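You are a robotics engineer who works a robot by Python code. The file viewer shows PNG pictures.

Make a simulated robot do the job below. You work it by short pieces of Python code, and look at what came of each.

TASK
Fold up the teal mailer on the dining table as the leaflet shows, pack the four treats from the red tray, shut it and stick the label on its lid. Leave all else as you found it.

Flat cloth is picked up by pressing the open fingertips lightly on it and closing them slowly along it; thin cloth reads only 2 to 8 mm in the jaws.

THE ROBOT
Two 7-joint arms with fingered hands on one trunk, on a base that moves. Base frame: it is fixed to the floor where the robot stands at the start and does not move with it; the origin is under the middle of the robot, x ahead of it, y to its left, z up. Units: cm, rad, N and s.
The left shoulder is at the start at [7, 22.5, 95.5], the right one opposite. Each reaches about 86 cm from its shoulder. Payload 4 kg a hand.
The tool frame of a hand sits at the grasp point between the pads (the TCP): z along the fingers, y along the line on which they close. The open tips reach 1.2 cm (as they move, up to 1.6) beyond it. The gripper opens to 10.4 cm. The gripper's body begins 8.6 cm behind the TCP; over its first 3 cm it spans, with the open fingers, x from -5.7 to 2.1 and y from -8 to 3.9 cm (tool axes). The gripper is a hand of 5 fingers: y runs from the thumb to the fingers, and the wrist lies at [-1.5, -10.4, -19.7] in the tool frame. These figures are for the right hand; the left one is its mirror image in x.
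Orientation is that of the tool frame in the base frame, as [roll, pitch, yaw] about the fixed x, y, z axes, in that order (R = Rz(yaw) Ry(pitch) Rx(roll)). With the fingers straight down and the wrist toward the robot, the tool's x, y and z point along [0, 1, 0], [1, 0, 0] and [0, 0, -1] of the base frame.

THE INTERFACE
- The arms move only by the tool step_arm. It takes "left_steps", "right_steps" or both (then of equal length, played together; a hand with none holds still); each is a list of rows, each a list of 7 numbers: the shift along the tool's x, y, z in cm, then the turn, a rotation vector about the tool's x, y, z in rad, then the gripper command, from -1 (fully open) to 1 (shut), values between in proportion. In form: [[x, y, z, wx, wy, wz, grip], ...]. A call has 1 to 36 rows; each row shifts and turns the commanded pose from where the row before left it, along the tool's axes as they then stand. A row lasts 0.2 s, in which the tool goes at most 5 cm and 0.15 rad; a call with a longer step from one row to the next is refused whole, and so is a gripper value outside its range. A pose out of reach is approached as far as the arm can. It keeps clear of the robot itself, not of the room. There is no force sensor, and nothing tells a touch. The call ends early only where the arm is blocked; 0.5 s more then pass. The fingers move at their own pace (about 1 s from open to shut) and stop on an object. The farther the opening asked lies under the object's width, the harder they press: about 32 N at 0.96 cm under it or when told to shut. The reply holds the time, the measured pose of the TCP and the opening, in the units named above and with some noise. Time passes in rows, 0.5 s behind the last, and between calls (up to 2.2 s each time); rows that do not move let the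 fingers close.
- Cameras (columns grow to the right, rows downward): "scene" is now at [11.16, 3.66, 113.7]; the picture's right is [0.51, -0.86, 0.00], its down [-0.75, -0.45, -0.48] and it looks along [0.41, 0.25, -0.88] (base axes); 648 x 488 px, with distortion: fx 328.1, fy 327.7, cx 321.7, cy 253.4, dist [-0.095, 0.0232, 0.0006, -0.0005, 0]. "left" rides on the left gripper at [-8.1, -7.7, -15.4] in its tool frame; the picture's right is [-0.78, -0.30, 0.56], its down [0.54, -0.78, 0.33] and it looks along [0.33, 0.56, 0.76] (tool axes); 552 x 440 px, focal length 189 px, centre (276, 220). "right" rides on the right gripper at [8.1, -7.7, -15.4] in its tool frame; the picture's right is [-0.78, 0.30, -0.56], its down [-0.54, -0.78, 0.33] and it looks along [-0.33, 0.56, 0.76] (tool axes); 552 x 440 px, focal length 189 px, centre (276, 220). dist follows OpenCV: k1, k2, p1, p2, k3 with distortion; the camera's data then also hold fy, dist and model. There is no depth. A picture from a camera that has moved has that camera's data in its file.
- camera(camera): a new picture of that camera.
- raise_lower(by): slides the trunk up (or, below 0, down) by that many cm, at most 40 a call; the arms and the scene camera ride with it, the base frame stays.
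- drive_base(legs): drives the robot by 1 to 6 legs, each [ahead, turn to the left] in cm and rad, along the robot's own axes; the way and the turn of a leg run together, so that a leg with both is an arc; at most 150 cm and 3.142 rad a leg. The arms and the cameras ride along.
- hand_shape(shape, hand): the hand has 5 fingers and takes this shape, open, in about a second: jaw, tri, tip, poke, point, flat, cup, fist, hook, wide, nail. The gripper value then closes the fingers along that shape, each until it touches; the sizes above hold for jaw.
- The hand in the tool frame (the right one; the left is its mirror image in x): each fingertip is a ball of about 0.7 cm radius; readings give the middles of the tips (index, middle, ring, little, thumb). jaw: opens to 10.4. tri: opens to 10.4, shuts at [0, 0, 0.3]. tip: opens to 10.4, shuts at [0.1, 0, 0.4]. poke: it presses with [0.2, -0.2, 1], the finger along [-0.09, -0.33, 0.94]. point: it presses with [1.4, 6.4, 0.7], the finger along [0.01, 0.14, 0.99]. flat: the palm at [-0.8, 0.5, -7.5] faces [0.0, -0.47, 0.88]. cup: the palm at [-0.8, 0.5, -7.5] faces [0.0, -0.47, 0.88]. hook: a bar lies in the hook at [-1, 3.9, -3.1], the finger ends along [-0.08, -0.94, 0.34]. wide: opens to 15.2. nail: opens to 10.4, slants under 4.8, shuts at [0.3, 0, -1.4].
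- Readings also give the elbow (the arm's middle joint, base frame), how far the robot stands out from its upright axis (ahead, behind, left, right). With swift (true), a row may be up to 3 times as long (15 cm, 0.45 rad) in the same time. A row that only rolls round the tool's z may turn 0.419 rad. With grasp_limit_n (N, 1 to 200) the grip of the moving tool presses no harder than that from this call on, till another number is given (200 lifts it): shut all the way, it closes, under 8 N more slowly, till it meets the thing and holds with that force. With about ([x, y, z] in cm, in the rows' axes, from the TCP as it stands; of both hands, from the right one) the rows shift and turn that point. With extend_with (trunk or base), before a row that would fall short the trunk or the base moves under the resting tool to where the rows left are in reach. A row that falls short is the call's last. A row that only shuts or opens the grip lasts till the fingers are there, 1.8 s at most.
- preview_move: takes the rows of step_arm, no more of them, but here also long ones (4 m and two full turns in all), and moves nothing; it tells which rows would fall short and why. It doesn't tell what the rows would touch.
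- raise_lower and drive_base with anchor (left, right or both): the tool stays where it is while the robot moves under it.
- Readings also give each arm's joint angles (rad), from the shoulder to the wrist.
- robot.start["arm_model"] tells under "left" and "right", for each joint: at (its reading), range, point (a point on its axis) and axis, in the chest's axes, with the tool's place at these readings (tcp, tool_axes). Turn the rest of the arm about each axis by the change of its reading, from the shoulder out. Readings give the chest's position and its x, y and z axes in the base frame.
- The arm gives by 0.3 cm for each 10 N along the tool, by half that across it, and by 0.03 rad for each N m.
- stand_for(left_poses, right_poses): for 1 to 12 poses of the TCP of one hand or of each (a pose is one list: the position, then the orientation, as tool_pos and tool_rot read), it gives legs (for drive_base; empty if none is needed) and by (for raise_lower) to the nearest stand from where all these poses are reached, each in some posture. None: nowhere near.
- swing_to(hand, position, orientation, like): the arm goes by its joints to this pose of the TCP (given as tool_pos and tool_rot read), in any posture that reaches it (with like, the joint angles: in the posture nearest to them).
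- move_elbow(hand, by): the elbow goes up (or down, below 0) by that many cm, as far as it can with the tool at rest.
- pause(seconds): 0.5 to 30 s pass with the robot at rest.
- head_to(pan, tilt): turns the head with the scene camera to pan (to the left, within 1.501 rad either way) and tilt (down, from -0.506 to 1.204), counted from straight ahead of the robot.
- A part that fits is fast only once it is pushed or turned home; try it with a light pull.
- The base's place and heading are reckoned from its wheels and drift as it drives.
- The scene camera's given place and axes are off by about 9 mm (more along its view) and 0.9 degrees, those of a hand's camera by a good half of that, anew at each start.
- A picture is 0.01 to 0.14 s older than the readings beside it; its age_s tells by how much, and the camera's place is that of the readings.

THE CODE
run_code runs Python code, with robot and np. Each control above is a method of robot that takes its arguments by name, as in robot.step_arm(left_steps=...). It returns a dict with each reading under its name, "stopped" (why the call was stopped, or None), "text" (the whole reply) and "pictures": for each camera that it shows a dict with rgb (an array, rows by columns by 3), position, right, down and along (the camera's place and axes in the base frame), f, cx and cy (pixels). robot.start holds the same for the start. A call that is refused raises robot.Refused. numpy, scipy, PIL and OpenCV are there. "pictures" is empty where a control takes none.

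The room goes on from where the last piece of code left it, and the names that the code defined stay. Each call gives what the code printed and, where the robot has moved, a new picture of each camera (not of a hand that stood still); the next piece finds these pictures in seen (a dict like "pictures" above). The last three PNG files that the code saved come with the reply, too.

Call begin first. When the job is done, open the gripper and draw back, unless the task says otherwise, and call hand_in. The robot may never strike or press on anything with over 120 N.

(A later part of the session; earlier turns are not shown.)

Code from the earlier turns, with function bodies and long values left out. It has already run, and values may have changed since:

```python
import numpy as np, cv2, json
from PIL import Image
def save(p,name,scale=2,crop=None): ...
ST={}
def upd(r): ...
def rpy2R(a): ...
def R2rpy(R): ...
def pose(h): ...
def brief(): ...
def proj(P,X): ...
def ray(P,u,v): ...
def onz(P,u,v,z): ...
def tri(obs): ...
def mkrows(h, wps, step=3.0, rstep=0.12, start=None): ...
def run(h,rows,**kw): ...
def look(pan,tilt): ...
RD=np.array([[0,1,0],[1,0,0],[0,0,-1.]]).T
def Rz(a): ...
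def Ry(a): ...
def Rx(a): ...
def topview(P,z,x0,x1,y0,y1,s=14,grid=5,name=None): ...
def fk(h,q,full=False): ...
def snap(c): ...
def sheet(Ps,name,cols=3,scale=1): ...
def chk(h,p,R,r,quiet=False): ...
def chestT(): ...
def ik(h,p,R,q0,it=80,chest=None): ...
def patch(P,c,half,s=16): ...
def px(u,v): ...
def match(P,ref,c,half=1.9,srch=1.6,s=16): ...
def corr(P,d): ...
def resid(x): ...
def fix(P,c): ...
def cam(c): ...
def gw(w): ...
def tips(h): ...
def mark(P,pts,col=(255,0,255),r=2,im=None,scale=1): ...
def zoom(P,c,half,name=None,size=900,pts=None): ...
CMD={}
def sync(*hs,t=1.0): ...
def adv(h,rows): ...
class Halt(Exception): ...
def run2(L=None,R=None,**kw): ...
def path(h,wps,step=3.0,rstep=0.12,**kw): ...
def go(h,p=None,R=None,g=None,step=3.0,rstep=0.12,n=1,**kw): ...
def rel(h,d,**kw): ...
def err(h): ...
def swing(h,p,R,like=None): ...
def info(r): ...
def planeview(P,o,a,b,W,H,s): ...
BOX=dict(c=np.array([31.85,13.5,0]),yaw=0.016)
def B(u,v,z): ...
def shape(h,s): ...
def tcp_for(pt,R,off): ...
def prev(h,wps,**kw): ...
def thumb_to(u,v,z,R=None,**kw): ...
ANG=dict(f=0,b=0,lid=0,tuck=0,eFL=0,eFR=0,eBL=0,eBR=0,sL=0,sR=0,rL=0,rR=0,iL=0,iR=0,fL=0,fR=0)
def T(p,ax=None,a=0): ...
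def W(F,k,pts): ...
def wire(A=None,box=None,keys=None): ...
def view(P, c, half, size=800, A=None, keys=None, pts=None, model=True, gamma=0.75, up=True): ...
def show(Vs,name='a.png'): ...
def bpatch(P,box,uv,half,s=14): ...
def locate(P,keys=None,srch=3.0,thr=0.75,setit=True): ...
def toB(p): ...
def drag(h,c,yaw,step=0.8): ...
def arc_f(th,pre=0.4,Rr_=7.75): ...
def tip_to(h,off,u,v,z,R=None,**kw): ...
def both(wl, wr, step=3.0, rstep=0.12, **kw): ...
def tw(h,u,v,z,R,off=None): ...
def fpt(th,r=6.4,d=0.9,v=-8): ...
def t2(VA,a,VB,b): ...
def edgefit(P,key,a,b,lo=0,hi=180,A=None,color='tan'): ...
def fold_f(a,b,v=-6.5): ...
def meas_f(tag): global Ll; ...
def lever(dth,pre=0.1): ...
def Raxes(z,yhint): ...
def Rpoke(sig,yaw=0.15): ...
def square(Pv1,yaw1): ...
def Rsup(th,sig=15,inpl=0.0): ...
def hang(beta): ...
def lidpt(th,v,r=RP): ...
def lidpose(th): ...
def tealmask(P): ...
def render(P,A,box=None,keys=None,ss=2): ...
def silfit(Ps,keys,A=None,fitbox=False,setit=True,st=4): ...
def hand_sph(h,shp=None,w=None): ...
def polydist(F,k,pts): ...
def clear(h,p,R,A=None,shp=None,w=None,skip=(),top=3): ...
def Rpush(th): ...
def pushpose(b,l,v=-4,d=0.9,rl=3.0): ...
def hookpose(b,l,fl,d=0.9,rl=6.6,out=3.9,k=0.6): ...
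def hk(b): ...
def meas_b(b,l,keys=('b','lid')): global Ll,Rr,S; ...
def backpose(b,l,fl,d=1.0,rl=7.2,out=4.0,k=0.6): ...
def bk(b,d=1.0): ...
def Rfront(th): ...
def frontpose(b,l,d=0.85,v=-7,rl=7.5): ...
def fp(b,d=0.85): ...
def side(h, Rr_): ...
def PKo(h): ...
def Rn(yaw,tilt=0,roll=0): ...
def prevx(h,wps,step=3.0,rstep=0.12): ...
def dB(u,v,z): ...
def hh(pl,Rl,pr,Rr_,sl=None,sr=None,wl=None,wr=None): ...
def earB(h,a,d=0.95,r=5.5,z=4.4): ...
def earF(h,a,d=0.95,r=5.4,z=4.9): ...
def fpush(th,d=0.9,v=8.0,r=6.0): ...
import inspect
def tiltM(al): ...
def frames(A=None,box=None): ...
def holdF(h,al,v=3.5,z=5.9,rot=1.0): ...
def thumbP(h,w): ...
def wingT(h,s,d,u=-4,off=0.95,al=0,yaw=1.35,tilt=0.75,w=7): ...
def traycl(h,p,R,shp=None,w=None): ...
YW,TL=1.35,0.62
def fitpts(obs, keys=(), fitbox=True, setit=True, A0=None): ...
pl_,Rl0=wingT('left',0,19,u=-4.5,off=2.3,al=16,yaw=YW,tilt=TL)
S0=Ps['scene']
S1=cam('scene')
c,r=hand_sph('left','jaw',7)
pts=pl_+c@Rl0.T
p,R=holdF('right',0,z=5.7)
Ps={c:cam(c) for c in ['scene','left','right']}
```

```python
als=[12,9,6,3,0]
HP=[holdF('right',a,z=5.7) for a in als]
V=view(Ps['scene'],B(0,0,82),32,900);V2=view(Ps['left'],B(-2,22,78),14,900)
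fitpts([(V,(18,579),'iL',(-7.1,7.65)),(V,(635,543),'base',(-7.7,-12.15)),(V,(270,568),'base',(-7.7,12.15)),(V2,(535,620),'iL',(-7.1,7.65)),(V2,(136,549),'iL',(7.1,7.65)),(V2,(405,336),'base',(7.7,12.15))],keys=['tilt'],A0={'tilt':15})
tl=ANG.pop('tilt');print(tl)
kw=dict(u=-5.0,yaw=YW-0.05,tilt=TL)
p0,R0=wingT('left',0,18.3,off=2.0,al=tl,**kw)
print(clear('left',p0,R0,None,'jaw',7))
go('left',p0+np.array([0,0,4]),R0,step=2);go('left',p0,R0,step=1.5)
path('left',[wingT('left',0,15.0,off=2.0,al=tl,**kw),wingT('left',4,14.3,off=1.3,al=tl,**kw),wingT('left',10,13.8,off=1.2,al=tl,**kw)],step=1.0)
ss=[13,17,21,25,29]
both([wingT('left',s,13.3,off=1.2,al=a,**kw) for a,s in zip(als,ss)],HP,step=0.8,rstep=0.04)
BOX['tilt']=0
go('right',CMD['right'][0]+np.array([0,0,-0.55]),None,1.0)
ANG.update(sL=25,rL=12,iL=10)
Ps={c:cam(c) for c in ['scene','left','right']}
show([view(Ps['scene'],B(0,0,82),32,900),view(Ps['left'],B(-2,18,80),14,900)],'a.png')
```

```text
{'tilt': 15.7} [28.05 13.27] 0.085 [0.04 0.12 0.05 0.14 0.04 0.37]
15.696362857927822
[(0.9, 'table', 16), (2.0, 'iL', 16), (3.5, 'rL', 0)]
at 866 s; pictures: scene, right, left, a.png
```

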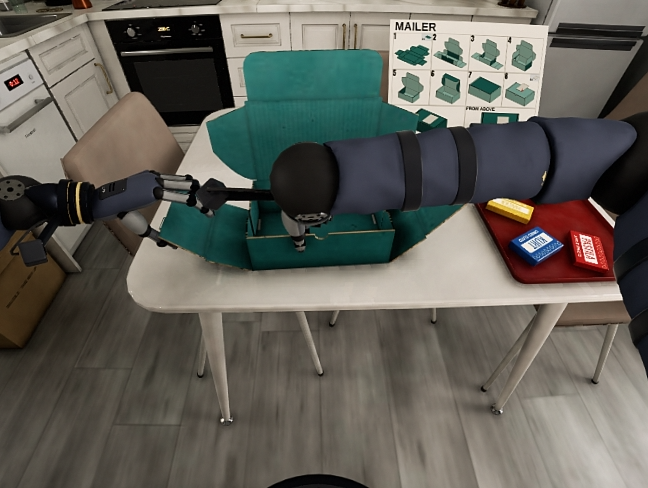

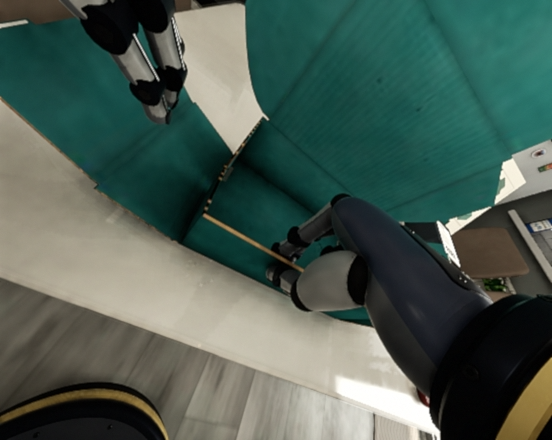

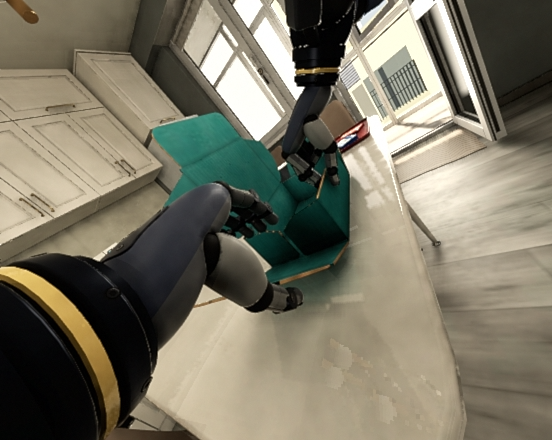

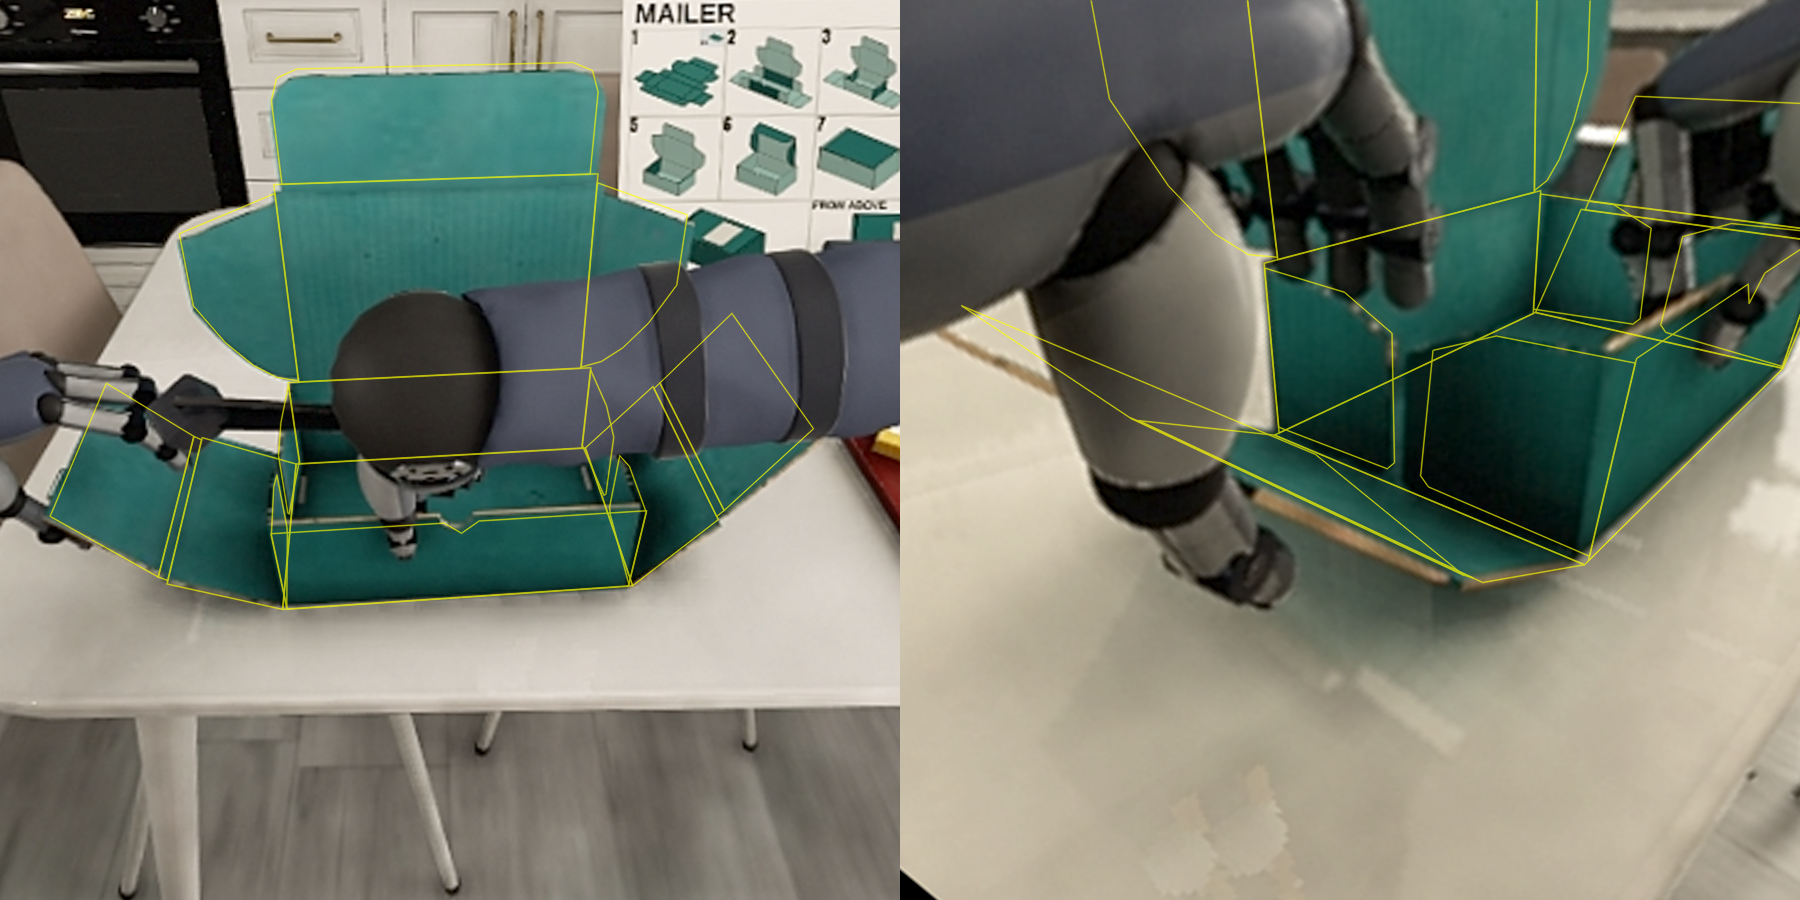

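```python
kw2=dict(u=-5.0,yaw=YW-0.1,tilt=TL)
for s in [82,92]:
    p,R=wingT('left',s,12.0,off=1.0,**kw2);print(s,hh(p,R,*pose('right'),'jaw','tri',7,0.3))
path('left',[wingT('left',s,d,off=1.0,**kw2) for s,d in [(36,13),(44,12.6),(52,12.3),(60,12),(68,12),(76,12),(84,12),(92,12)]],step=1.0)
ANG.update(sL=84,rL=12,iL=10)
P1=cam('left')
path('left',[wingT('left',s,d,off=1.0,**kw2) for s,d in [(80,12),(68,12),(56,12),(44,12.5),(42,17),(44,23)]],step=1.5)
go('right',CMD['right'][0]+np.array([0,0,0.5]),None,1.0)
go('right',None,None,gw(3.5));go('right',None,None,gw(3.5))
go('right',CMD['right'][0]+np.array([0,0,11]),None,step=2.5)
go('right',B(-6,-24,96),side('right',Rn(1.0,-0.3)))
V1=view(P1,B(-2,12,82),14,600)
ANG.update(sL=51,rL=2,iL=2)
Ps={c:cam(c) for c in ['scene','left','right']}
show([view(Ps['scene'],B(0,0,82),28,900),view(Ps['right'],B(-2,-10,80),16,900)],'a.png');show([V1,view(Ps['left'],B(-2,12,82),14,600)],'b.png')
```

```text
82 (3.1, 0, 18)
92 (1.9, 0, 18)
at 880 s; pictures: scene, right, left, a.png, b.png
```

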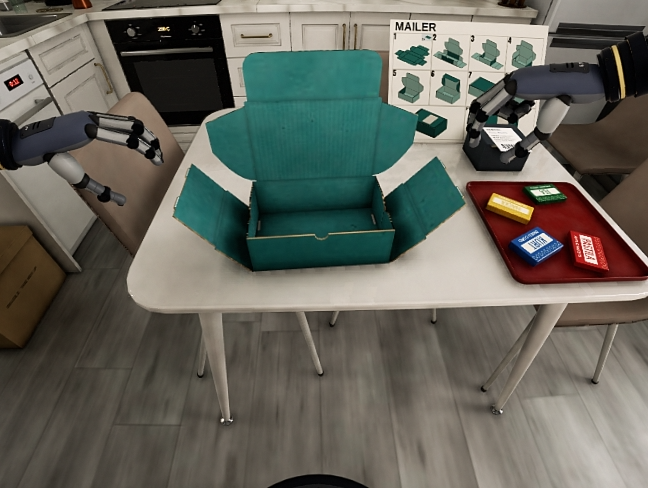

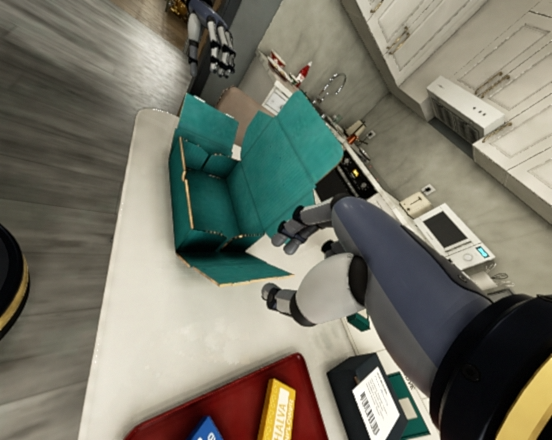

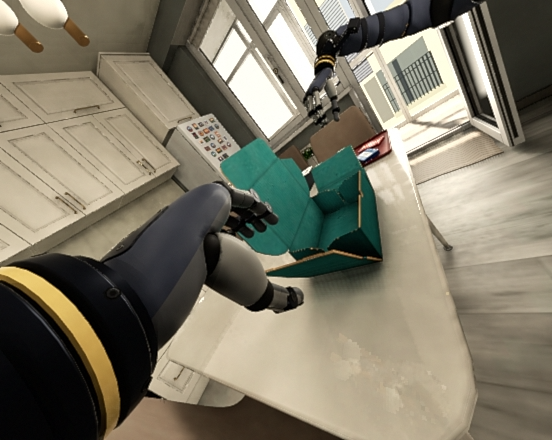

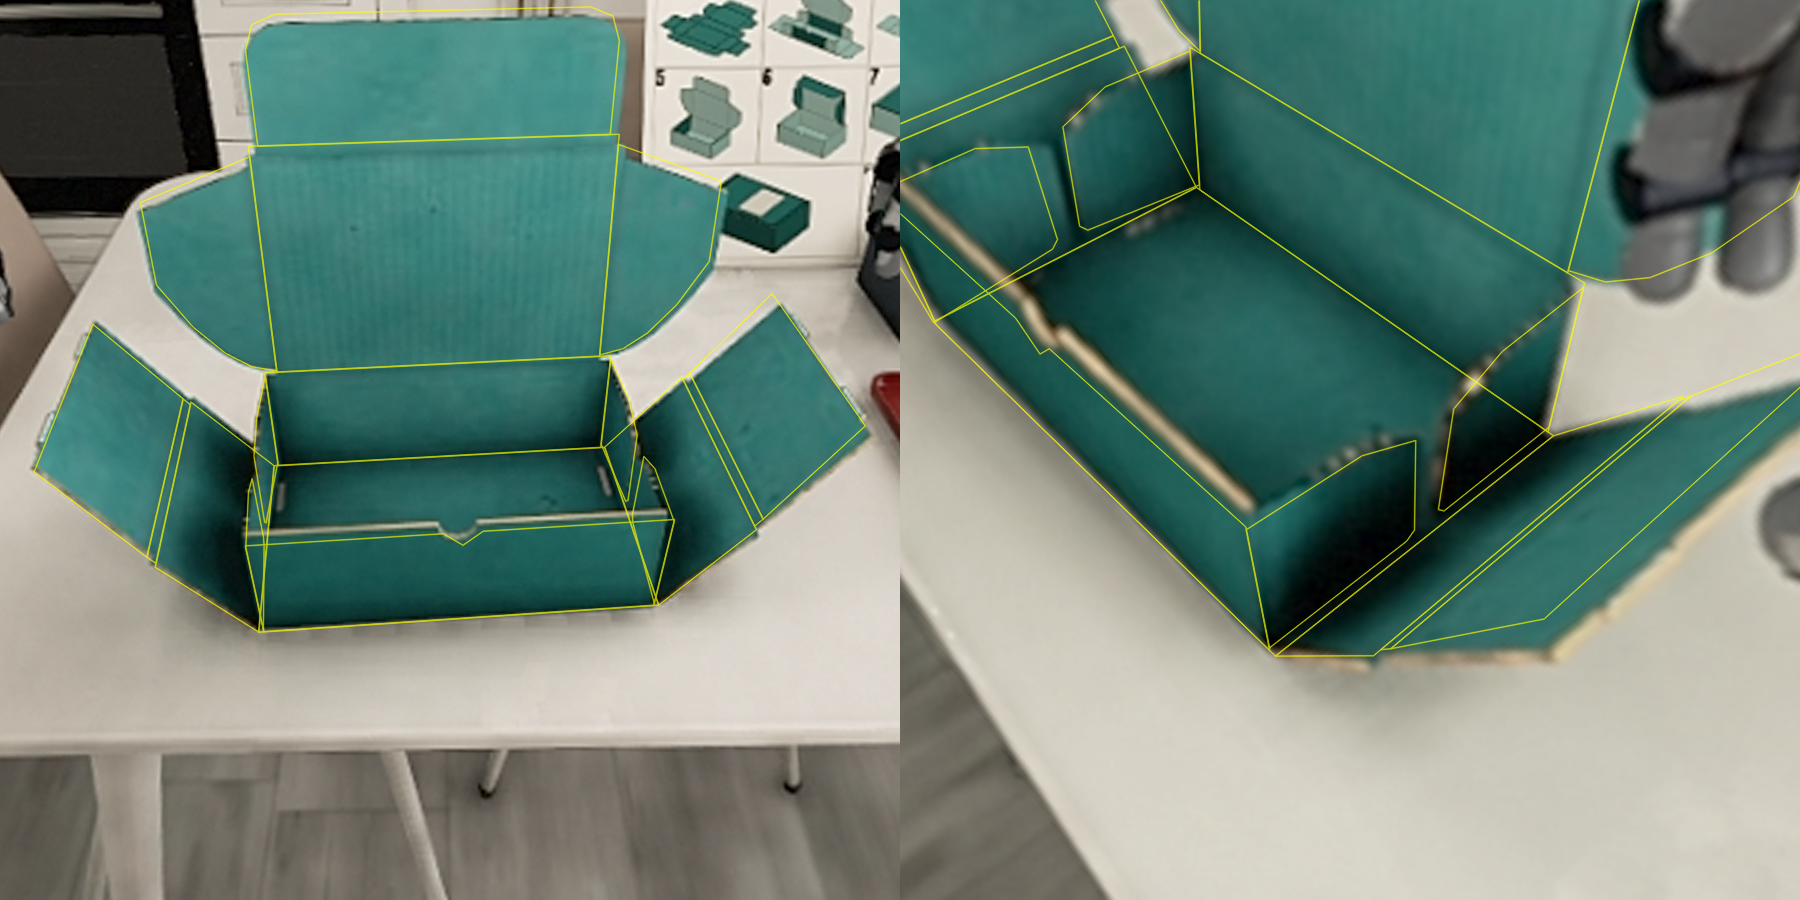

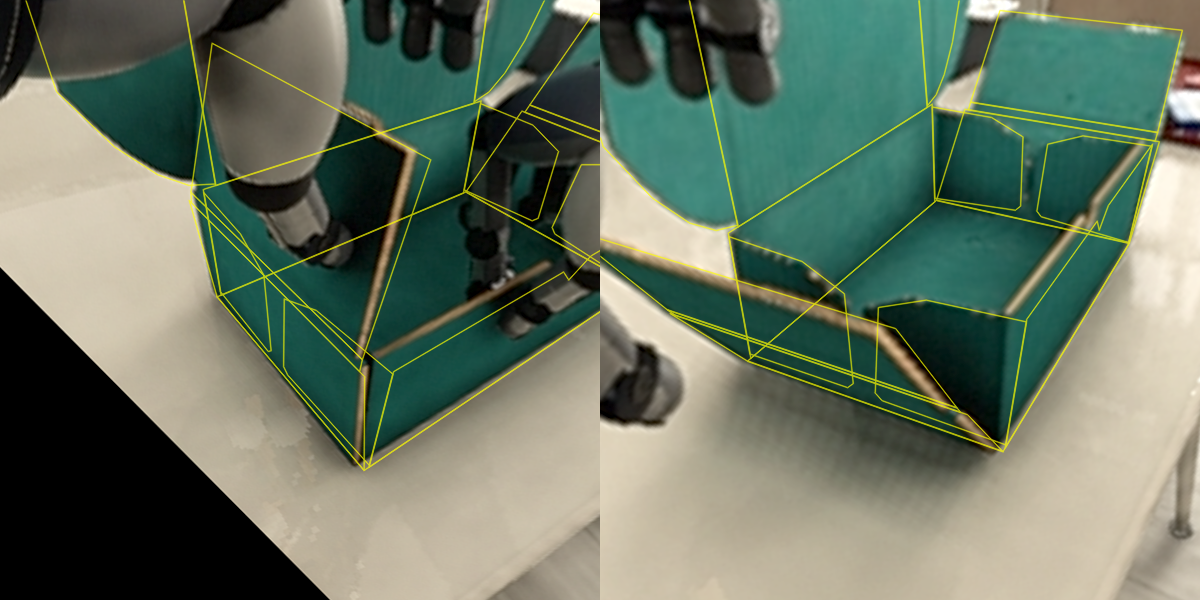

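```python
print(edgefit(Ps['right'],'f',(-7.65,-11),(-7.65,-2),70,120),edgefit(Ps['left'],'f',(-7.65,11),(-7.65,2),70,120))
ANG['f']=91.5
silfit([Ps['scene']],['sL','sR','b','lid'],fitbox=True,st=2)
def rollP(h,s,phi,d,w,t,u0=-0.8,yaw=np.pi/2,off=0.87):
    n='R' if h=='right' else 'L';sg=-1 if h=='right' else 1
    r=min(90,phi*0.68);A={'s'+n:s,'r'+n:r,'i'+n:phi-r}
    pt=W(frames(A),'i'+n,[(u0,d*sg,-off)])[0]
    R=side(h,Rn(yaw,-np.radians(t)))
    return (pt-R@np.array([0,w/2+0.7,0.38]),R,gw(w)),A
ROLL=[(38,0,5,5.7,42),(50,0,5,5.7,42),(62,0,5,5.7,42),(74,0,5,5.7,42),(86,0,5,5.7,42),(90,10,5,5.7,42),(90,25,5,5.7,42),(90,40,5,5.7,42),(90,55,5,5.8,40),(90,68,5,5.9,35),(90,80,5,5.9,29),(90,92,5,5.9,23),(90,105,5.2,5.9,17),(90,118,5.4,5.7,12),(90,130,5.5,5.1,9),(90,140,5.6,4.5,6),(90,150,5.7,3.8,4),(90,158,5.7,3.1,2),(90,165,5.7,2.5,1),(90,171,5.7,1.9,0),(90,176,5.7,1.4,0),(90,180,5.7,1.0,0)]
pinL=(B(-2.5,4.3,76.3),side('left',RD));q=ST['right_joint angles']
for a in ROLL:
    (p,R,g),A=rollP('right',*a);th=toB(p+R@thumbP('right',a[3]));q,e=ik('right',p,R,q)
    print(a,'thumb',np.round([th[1]+12.15,th[2]-75.15],2),np.round(q,1),clear('right',p,R,A,'jaw',a[3],top=2,skip=(0,4,8,16)),hh(*pinL,p,R,'jaw','jaw',4,a[3])[0],clear('left',*pinL,{**A,'f':80},'jaw',4,top=1,skip=(0,4,8,12,16,17,18,19,13,9,5,1)))
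```

```text
(np.float64(92.5), 0.128) (np.float64(95.0), 0.148)
{'sL': 51.7, 'sR': 48.3, 'b': 89.3, 'lid': 0.1} [28.09 13.38] 0.074 cost 717
(38, 0, 5, 5.7, 42) thumb [-16.46   2.91] [ 1.3  0.7 -1.1  0.6  2.6 -1.8 -1.7] [(-0.8, 'iR', 9), (3.3, 'table', 17)] 20.0 [(2.6, 'eBL', 14)]
(50, 0, 5, 5.7, 42) thumb [-14.64   5.05] [ 1.3  0.7 -1.1  0.7  2.6 -1.7 -1.6] [(-0.4, 'iR', 5), (5.5, 'table', 17)] 17.7 [(2.6, 'eBL', 14)]
(62, 0, 5, 5.7, 42) thumb [-12.42   6.77] [ 1.3  0.7 -1.1  0.8  2.6 -1.6 -1.5] [(-0.0, 'iR', 5), (4.5, 'fR', 12)] 15.3 [(2.6, 'eBL', 14)]
(74, 0, 5, 5.7, 42) thumb [-9.89  7.99] [ 1.3  0.7 -1.1  0.9  2.6 -1.5 -1.5] [(0.4, 'iR', 5), (3.6, 'fR', 12)] 12.9 [(2.6, 'eBL', 14)]
(86, 0, 5, 5.7, 42) thumb [-7.17  8.65] [ 1.3  0.7 -1.1  1.   2.6 -1.4 -1.4] [(0.7, 'iR', 5), (3.4, 'fR', 14)] 10.7 [(2.6, 'eBL', 14)]
(90, 10, 5, 5.7, 42) thumb [-5.27  8.82] [ 1.3  0.7 -1.1  1.1  2.6 -1.4 -1.4] [(1.1, 'iR', 5), (3.4, 'fR', 23)] 9.4 [(2.6, 'eBL', 14)]
(90, 25, 5, 5.7, 42) thumb [-3.85  8.62] [ 1.3  0.7 -1.1  1.1  2.6 -1.4 -1.4] [(1.4, 'iR', 5), (2.9, 'fR', 23)] 8.6 [(2.6, 'eBL', 14)]
(90, 40, 5, 5.7, 42) thumb [-2.52  8.06] [ 1.3  0.7 -1.1  1.1  2.6 -1.3 -1.4] [(1.6, 'iR', 5), (2.8, 'fR', 23)] 8.0 [(2.6, 'eBL', 14)]
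(90, 55, 5, 5.8, 40) thumb [-1.61  7.32] [ 1.3  0.7 -1.2  1.1  2.6 -1.3 -1.4] [(1.7, 'iR', 5), (2.5, 'rR', 17)] 7.6 [(2.6, 'eBL', 14)]
(90, 68, 5, 5.9, 35) thumb [-1.27  6.8 ] [ 1.3  0.7 -1.2  1.2  2.5 -1.3 -1.4] [(1.7, 'iR', 5), (2.0, 'rR', 17)] 7.4 [(2.6, 'eBL', 14)]
(90, 80, 5, 5.9, 29) thumb [-1.15  6.43] [ 1.4  0.7 -1.3  1.2  2.4 -1.3 -1.3] [(1.7, 'iR', 5), (1.7, 'rR', 17)] 7.2 [(2.6, 'eBL', 14)]
(90, 92, 5, 5.9, 23) thumb [-1.17  6.01] [ 1.4  0.7 -1.3  1.2  2.4 -1.3 -1.2] [(1.6, 'rR', 17), (1.6, 'sR', 17)] 7.2 [(2.6, 'eBL', 14)]
(90, 105, 5.2, 5.9, 17) thumb [-1.15  5.44] [ 1.5  0.6 -1.4  1.2  2.3 -1.2 -1.2] [(1.4, 'rR', 17), (1.4, 'sR', 17)] 7.3 [(2.6, 'eBL', 14)]
(90, 118, 5.4, 5.7, 12) thumb [-1.15  4.74] [ 1.5  0.6 -1.4  1.2  2.2 -1.2 -1.2] [(1.2, 'sR', 17), (1.4, 'eFR', 17)] 7.1 [(2.6, 'eBL', 14)]
(90, 130, 5.5, 5.1, 9) thumb [-1.02  4.01] [ 1.5  0.6 -1.4  1.2  2.2 -1.2 -1.1] [(1.0, 'sR', 17), (1.1, 'eFR', 17)] 7.3 [(2.6, 'eBL', 14)]
(90, 140, 5.6, 4.5, 6) thumb [-0.97  3.53] [ 1.5  0.6 -1.5  1.2  2.2 -1.2 -1.1] [(0.9, 'sR', 17), (1.0, 'eFR', 17)] 7.5 [(2.6, 'eBL', 14)]
(90, 150, 5.7, 3.8, 4) thumb [-0.94  3.02] [ 1.5  0.6 -1.5  1.2  2.1 -1.2 -1.1] [(0.8, 'iR', 12), (0.9, 'eFR', 17)] 7.8 [(2.6, 'eBL', 14)]
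(90, 158, 5.7, 3.1, 2) thumb [-0.91  2.76] [ 1.5  0.6 -1.5  1.2  2.1 -1.3 -1.1] [(0.7, 'iR', 12), (0.8, 'sR', 17)] 8.0 [(2.6, 'eBL', 14)]
(90, 165, 5.7, 2.5, 1) thumb [-0.94  2.53] [ 1.5  0.6 -1.5  1.3  2.1 -1.3 -1.1] [(0.5, 'iR', 12), (0.8, 'sR', 17)] 8.3 [(2.6, 'eBL', 14)]
(90, 171, 5.7, 1.9, 0) thumb [-0.9   2.39] [ 1.5  0.6 -1.5  1.3  2.1 -1.3 -1.1] [(0.3, 'iR', 12), (0.8, 'sR', 17)] 8.4 [(2.6, 'eBL', 14)]
(90, 176, 5.7, 1.4, 0) thumb [-0.88  2.25] [ 1.5  0.6 -1.5  1.2  2.1 -1.3 -1.1] [(0.2, 'iR', 12), (0.8, 'sR', 17)] 8.6 [(2.6, 'eBL', 14)]
(90, 180, 5.7, 1.0, 0) thumb [-0.88  2.18] [ 1.5  0.6 -1.5  1.2  2.1 -1.3 -1.1] [(0.0, 'iR', 12), (0.5, 'eBR', 12)] 8.7 [(2.6, 'eBL', 14)]
at 880 s; pictures: none, as the robot has not moved
```

```python
LB=side('left',RD)
shape('right','jaw')
go('left',B(-4,16,97),side('left',Rn(0.7,-0.2)),gw(4))
go('left',B(-1.3,4.3,92),LB,gw(4))
go('left',B(-1.3,4.3,77.2),LB,step=2.5)
go('left',B(-1.3,4.3,76.05),LB,step=0.6)
go('left',B(-2.55,4.3,76.05),LB,step=0.5)
go('left',B(-2.55,4.3,75.55),LB,step=0.5)
print(toB(pose('left')[0]))
(p0,R0,g0),A=rollP('right',36,0,5,5.7,42)
(p1,R1,g1),A=rollP('right',36,0,13,5.7,42)
go('right',p1+np.array([0,0,4]),R1,g1);go('right',p1,R1,g1)
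print(clear('right',p0,R0,None,'jaw',5.7))
go('right',p0,R0,g0,step=2)
Ps={c:cam(c) for c in ['scene','left','right']}
print(edgefit(Ps['left'],'f',(-7.65,-11),(-7.65,-2),70,120),ST['right_gripper_width'])
ANG['f']=88
show([view(Ps['scene'],B(0,-8,82),22,700),view(Ps['left'],B(0,-12,80),12,700),view(Ps['right'],B(-2,-14,82),14,700)],'a.png')
```

```text
[-2.33  4.41 76.39]
STOP/SHORT None ['right hand out of reach, approached as far as the arm can: row 6 (row 6: joint 6 at its end (1 is at the shoulder); short by 0.7 cm and 0.035 rad)']
left [25.17 17.45 76.4 ] [3.135, 0.005, 1.651] w 4.18 jaw q [1.501, 0.447, -1.557, 1.838, 0.855, -1.515, 1.51] elb [7.7, 48.33, 95.78]
right [ 29.53 -19.09  89.35] [2.429, -0.004, -3.102] w 5.62 jaw q [1.497, 0.606, -1.127, 0.257, 2.522, -2.002, -1.618] elb [4.18, -26.01, 96.96]
t 892.3 stopped None chest [-30.49, 14.21, 98.14] base [-30.48, 14.1, -0.016]
Traceback (most recent call last):
  File "code137", line 13, in <module>
    go('right',p1+np.array([0,0,4]),R1,g1);go('right',p1,R1,g1)
    ~~^^^^^^^^^^^^^^^^^^^^^^^^^^^^^^^^^^^^
  File "code18", line 34, in go
    return path(h,[(p,R,g,n)],step,rstep,**kw)
  File "code18", line 32, in path
    return run2(**{'L' if h=='left' else 'R':rows},**kw)
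  File "code18", line 26, in run2
    raise Halt()
Halt
at 892 s; pictures: scene, right, left
```

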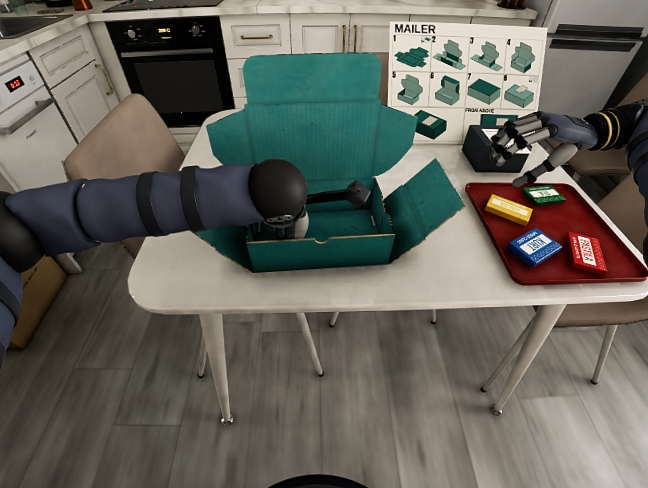

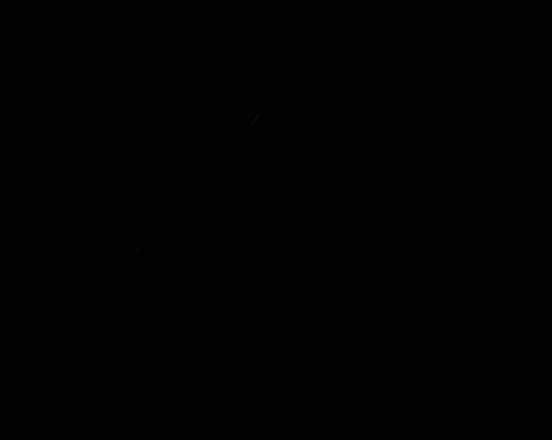

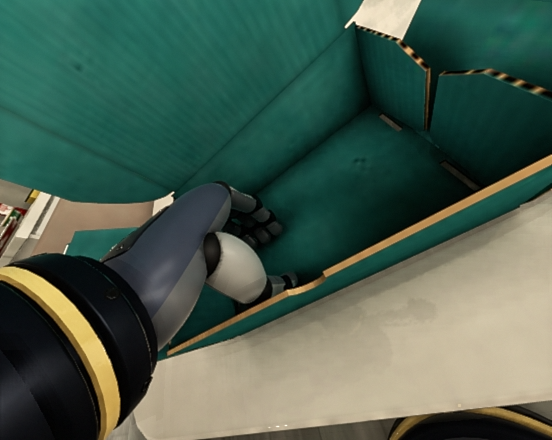

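```python
def yawR(a): return float(np.interp(a[0]+a[1],[36,90,150],[1.22,1.45,np.pi/2]))
(p0,R0,g0),A=rollP('right',34,0,5,5.7,42,yaw=1.22)
(p1,R1,g1),A=rollP('right',34,0,11,5.7,42,yaw=1.22)
q=ST['right_joint angles']
print(np.round(ik('right',p1,R1,q)[0],2),np.round(ik('right',p0,R0,q)[0],2),clear('right',p0,R0,None,'jaw',5.7),traycl('right',p0,R0,'jaw',5.7))
go('right',p1+np.array([0,0,2]),R1,g1)
go('right',p1,R1,g1)
go('right',p0,R0,g0,step=2)
Ps={c:cam(c) for c in ['scene','left','right']}
print(edgefit(Ps['left'],'f',(-7.65,-11),(-7.65,-2),70,120),ST['right_gripper_width'],ST['right_joint angles'])
ANG['f']=88
show([view(Ps['scene'],B(0,-8,82),22,700),view(Ps['left'],B(0,-12,80),12,700),view(Ps['right'],B(-2,-14,82),14,700)],'a.png')
```

```text
[ 1.12  1.   -1.03  1.05  2.65 -1.34 -1.5 ] [ 1.04  0.99 -1.03  1.2   2.65 -1.18 -1.53] [(1.5, 'table', 16), (3.0, 'iR', 2), (5.0, 'rR', 0)] (2.6, 17)
(np.float64(87.0), 0.222) 5.62 [0.923, 0.948, -0.826, 1.208, 2.512, -1.216, -1.449]
at 896 s; pictures: scene, right
```

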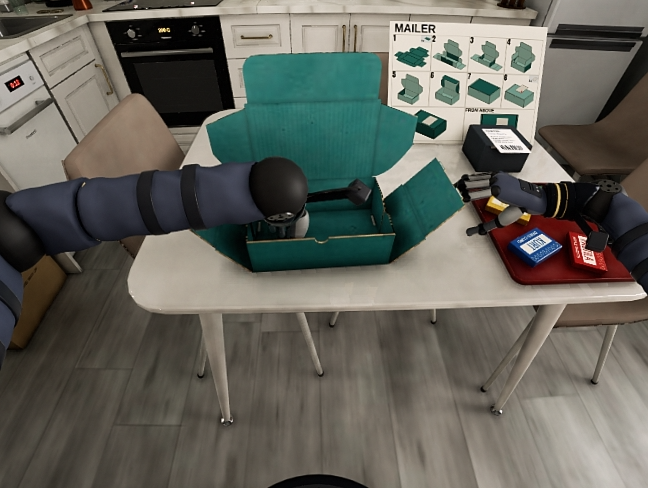

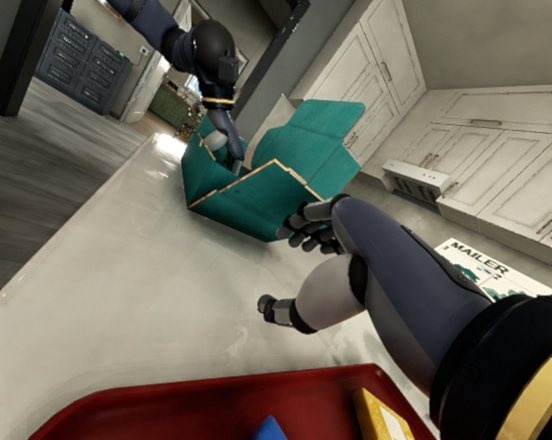

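```python
def roll(h,lst,step=1.0,**kw):
    wps=[]
    for a in lst:
        wp,A=rollP(h,*a,yaw=yawR(a));wps.append(wp)
    path(h,wps,step=step,rstep=0.05,**kw);ANG.update(A)
roll('right',ROLL[1:7],grasp_limit_n=25)
Ps={c:cam(c) for c in ['scene','left','right']}
print(err('right'),ST['right_gripper_width'])
show([view(Ps['scene'],B(0,-8,84),16,600),view(Ps['left'],B(0,-12,82),12,600),view(Ps['right'],B(-2,-12,83),12,600)],'a.png')
```

```text
[ 0.02  0.1  -0.01 -0.02 -0.23 -0.03] 5.57
at 900 s; pictures: scene, right, a.png
```

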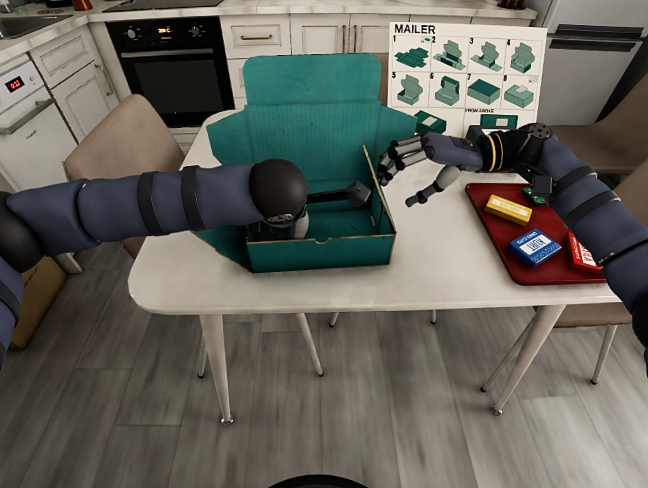

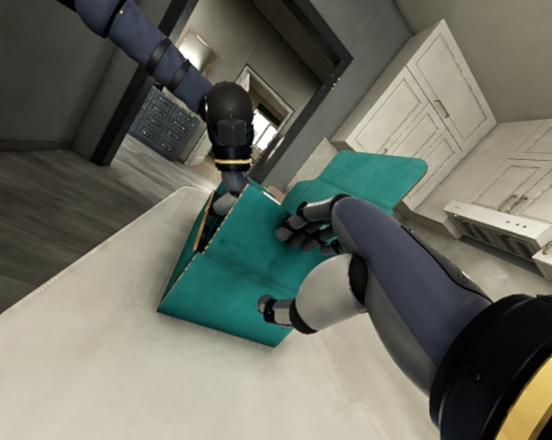

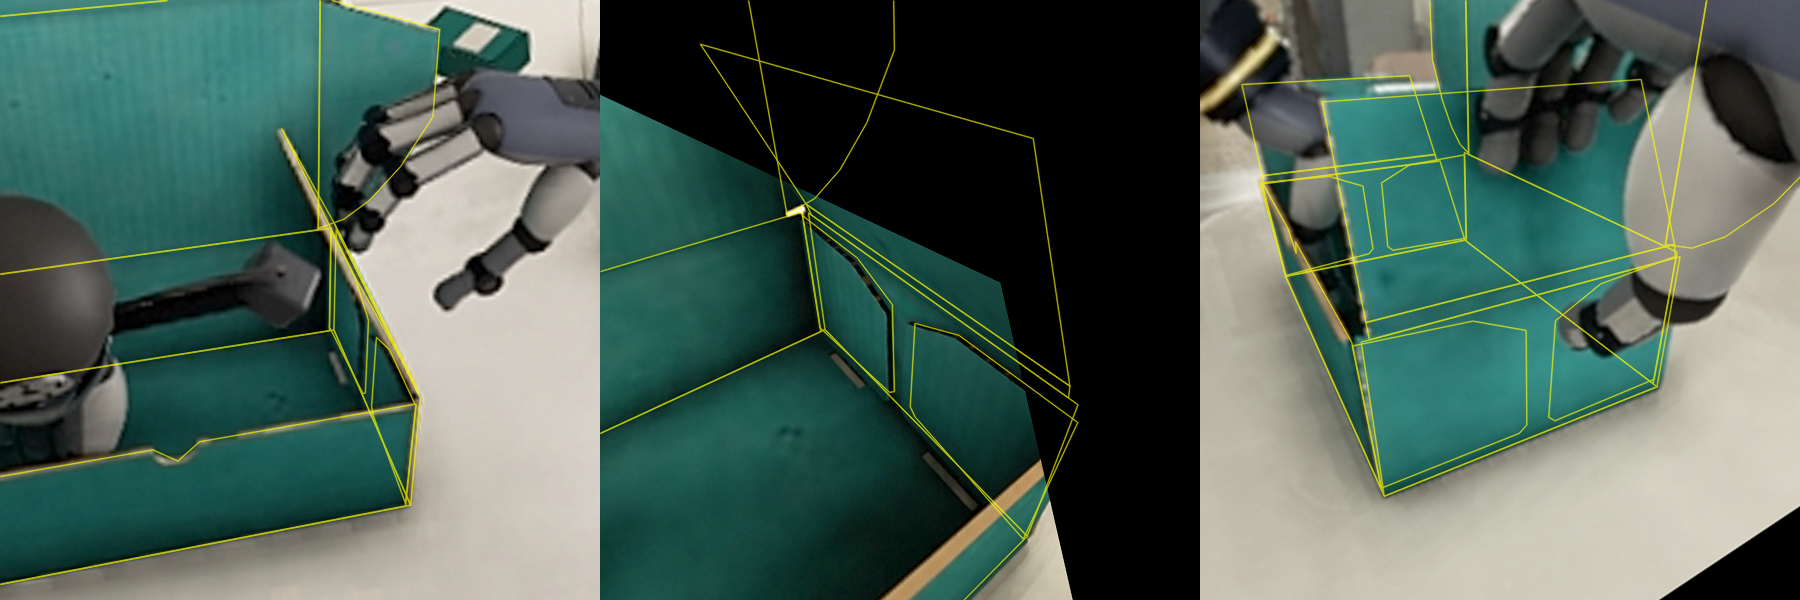

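```python
ROLL=[(38,0,5,5.7,42),(50,0,5,5.7,42),(62,0,5,5.7,42),(74,0,5,5.7,42),(86,0,5,5.7,42),(90,10,5,5.7,42),(90,25,5,5.7,42),(90,40,5,5.7,42),(90,55,5,5.7,40),(90,68,5,5.7,35),(90,80,5,5.7,29),(90,92,5,5.7,23),(90,105,5.2,5.7,17),(90,118,5.4,5.7,12),(90,130,5.5,5.1,9),(90,140,5.6,4.5,6),(90,150,5.7,3.8,4),(90,158,5.7,3.1,2),(90,165,5.7,2.5,1),(90,171,5.7,1.9,0),(90,176,5.7,1.4,0),(90,180,5.7,1.0,0)]
roll('right',ROLL[7:12])
Ps={c:cam(c) for c in ['scene','left','right']}
print(err('right'),ST['right_gripper_width'])
show([view(Ps['scene'],B(0,-8,82),12,600),view(Ps['left'],B(0,-9,81),12,600),view(Ps['right'],B(-2,-10,82),12,600)],'a.png')
```

```text
[-0.03  0.11  0.15  0.19 -0.16  0.17] 5.67
at 903 s; pictures: scene, right, a.png
```

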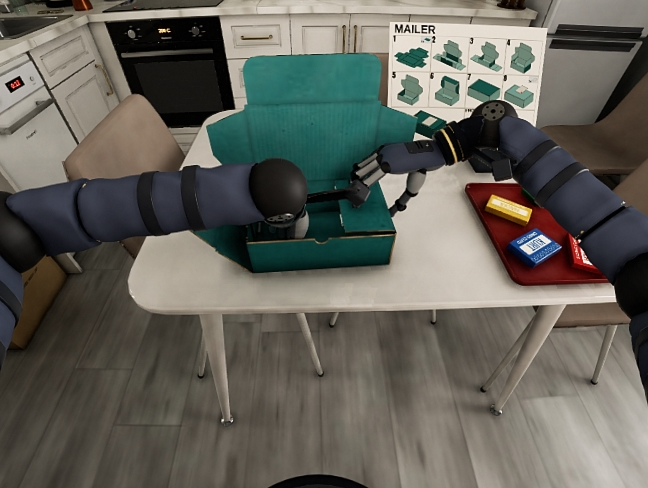

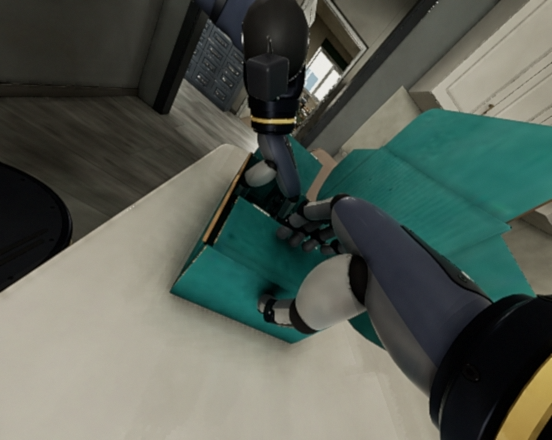

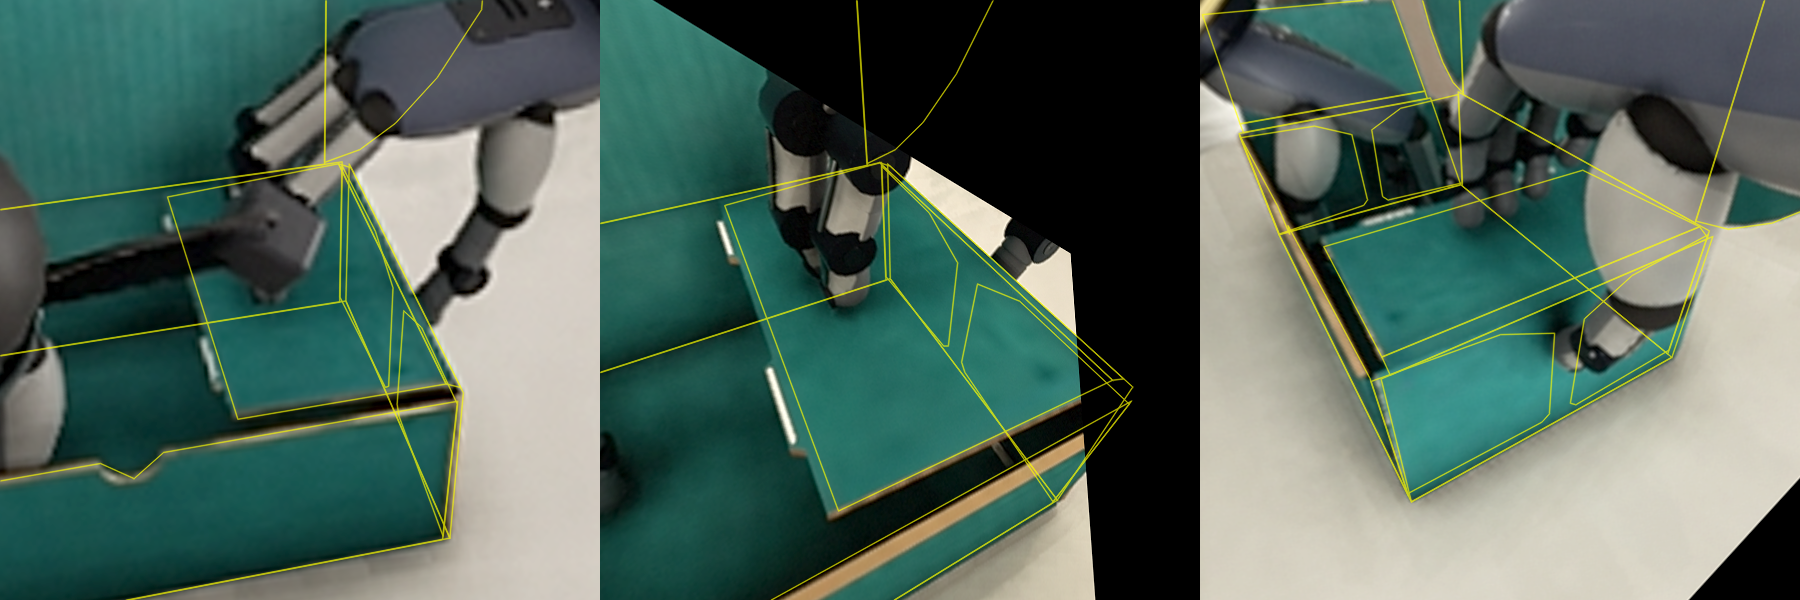

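```python
roll('right',ROLL[12:17],step=0.5)
Ps={c:cam(c) for c in ['scene','left','right']}
print(err('right'),ST['right_gripper_width'],np.round([toB(t)-[0,-12.15,75.15] for t in tips('right')],2))
show([view(Ps['scene'],B(0,-9,80),10,600),view(Ps['left'],B(0,-10,79),9,600),view(Ps['right'],B(-2,-11,80),10,600)],'a.png')
```

```text
[ 0.04 -0.02  0.13 -0.07  0.05  0.05] 3.58 [[-1.37  4.03  3.55]
 [ 0.28  4.09  3.47]
 [ 2.07  3.91  3.67]
 [ 3.55  3.82  4.94]
 [-0.69 -0.65  3.26]]
at 906 s; pictures: scene, right, a.png
```

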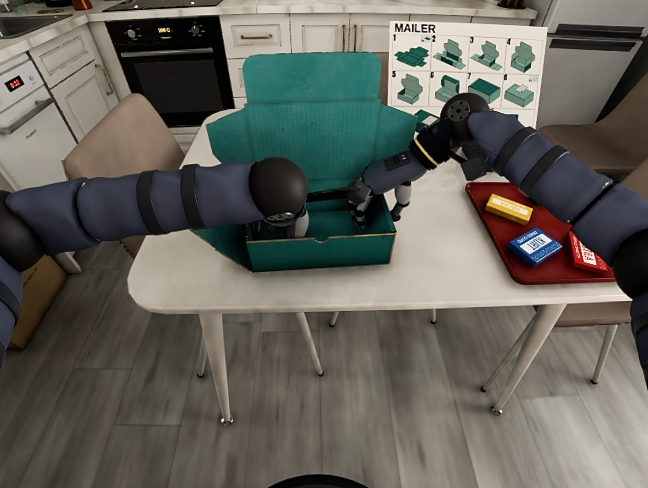

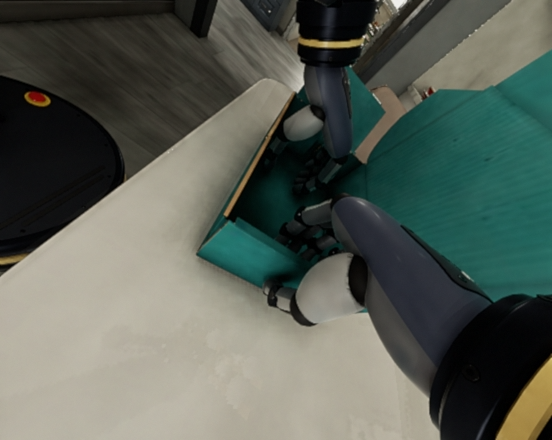

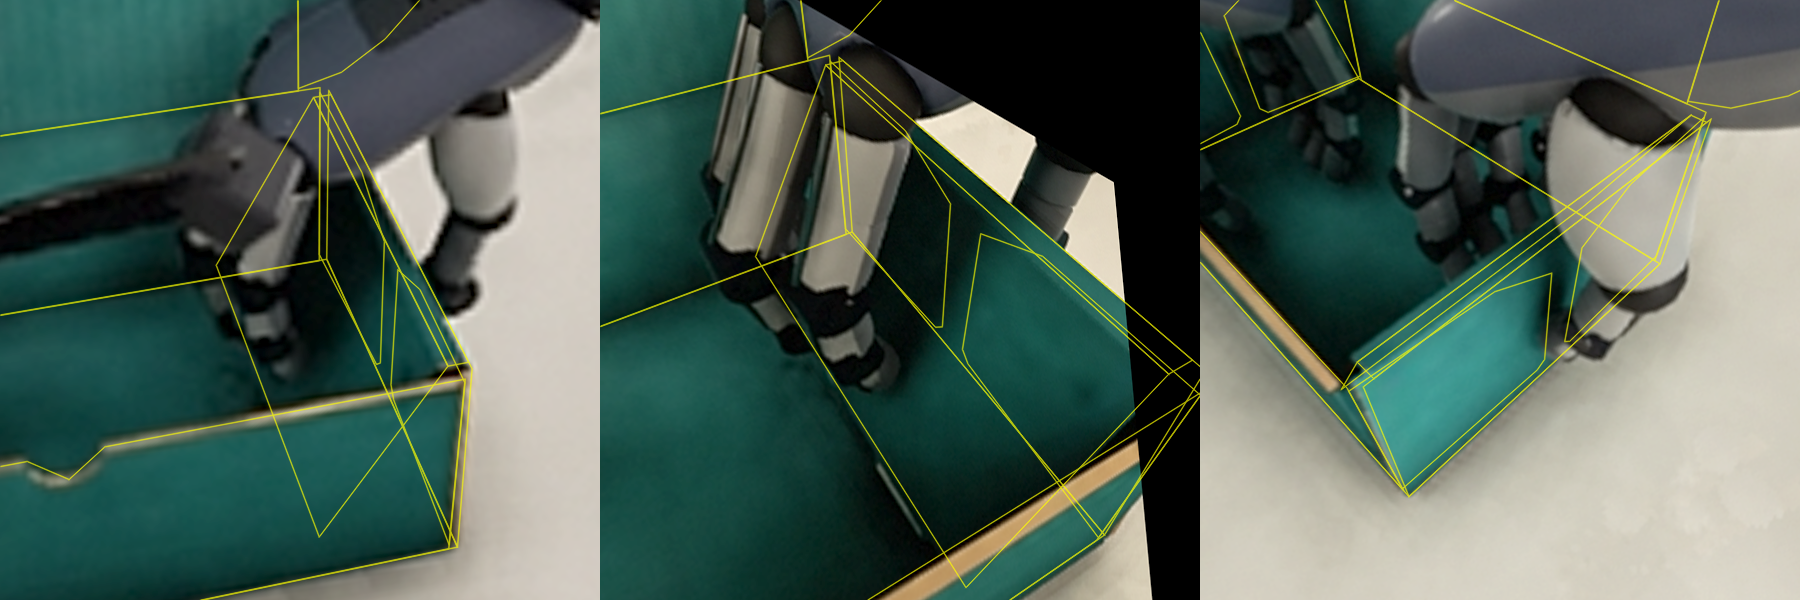

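```python
def rollend(h,lst,dv=0.0):
    for a in lst:
        (p,R,g),A=rollP(h,*a);go(h,p+dB(0,dv,0),R,g,step=0.3,n=2);ANG.update(A)
        print(a[1],ST[h+'_gripper_width'],np.round([abs(toB(t)[1]) for t in tips(h)],2),np.round(err(h),2))
rollend('right',ROLL[17:],-0.1)
go('right',None,None,1.0,grasp_limit_n=25)
print(err('right'),ST['right_gripper_width'],np.round([toB(t)-[0,-12.15,75.15] for t in tips('right')],2))
Ps={c:cam(c) for c in ['scene','left','right']}
show([view(Ps['scene'],B(0,-9,80),10,600),view(Ps['left'],B(0,-11,78),8,600),view(Ps['right'],B(-2,-11,80),10,600)],'a.png')
```

```text
158 2.76 [ 8.96  8.89  8.99  8.99 12.75] [-0.02 -0.07  0.15 -0.2   0.16 -0.23]
165 2.79 [ 9.11  8.98  9.06  9.24 12.66] [-0.04  0.16  0.07  0.35  0.08 -0.06]
171 2.29 [ 9.36  9.36  9.41  9.51 12.75] [ 0.    0.25  0.48  0.61 -0.01 -0.  ]
176 2.21 [ 9.35  9.36  9.33  9.67 12.62] [-0.03  0.48  0.5   0.73 -0.12  0.11]
180 2.24 [ 9.4   9.27  9.37  9.71 12.67] [-0.02  0.63  0.56  0.85 -0.16  0.34]
[-0.04  0.67  0.6   0.86 -0.22  0.34] 2.24 [[-1.29  2.79  2.6 ]
 [ 0.32  2.92  2.73]
 [ 1.91  2.82  3.04]
 [ 3.56  2.49  4.31]
 [-0.8  -0.48  2.79]]
at 910 s; pictures: scene, right, a.png
```

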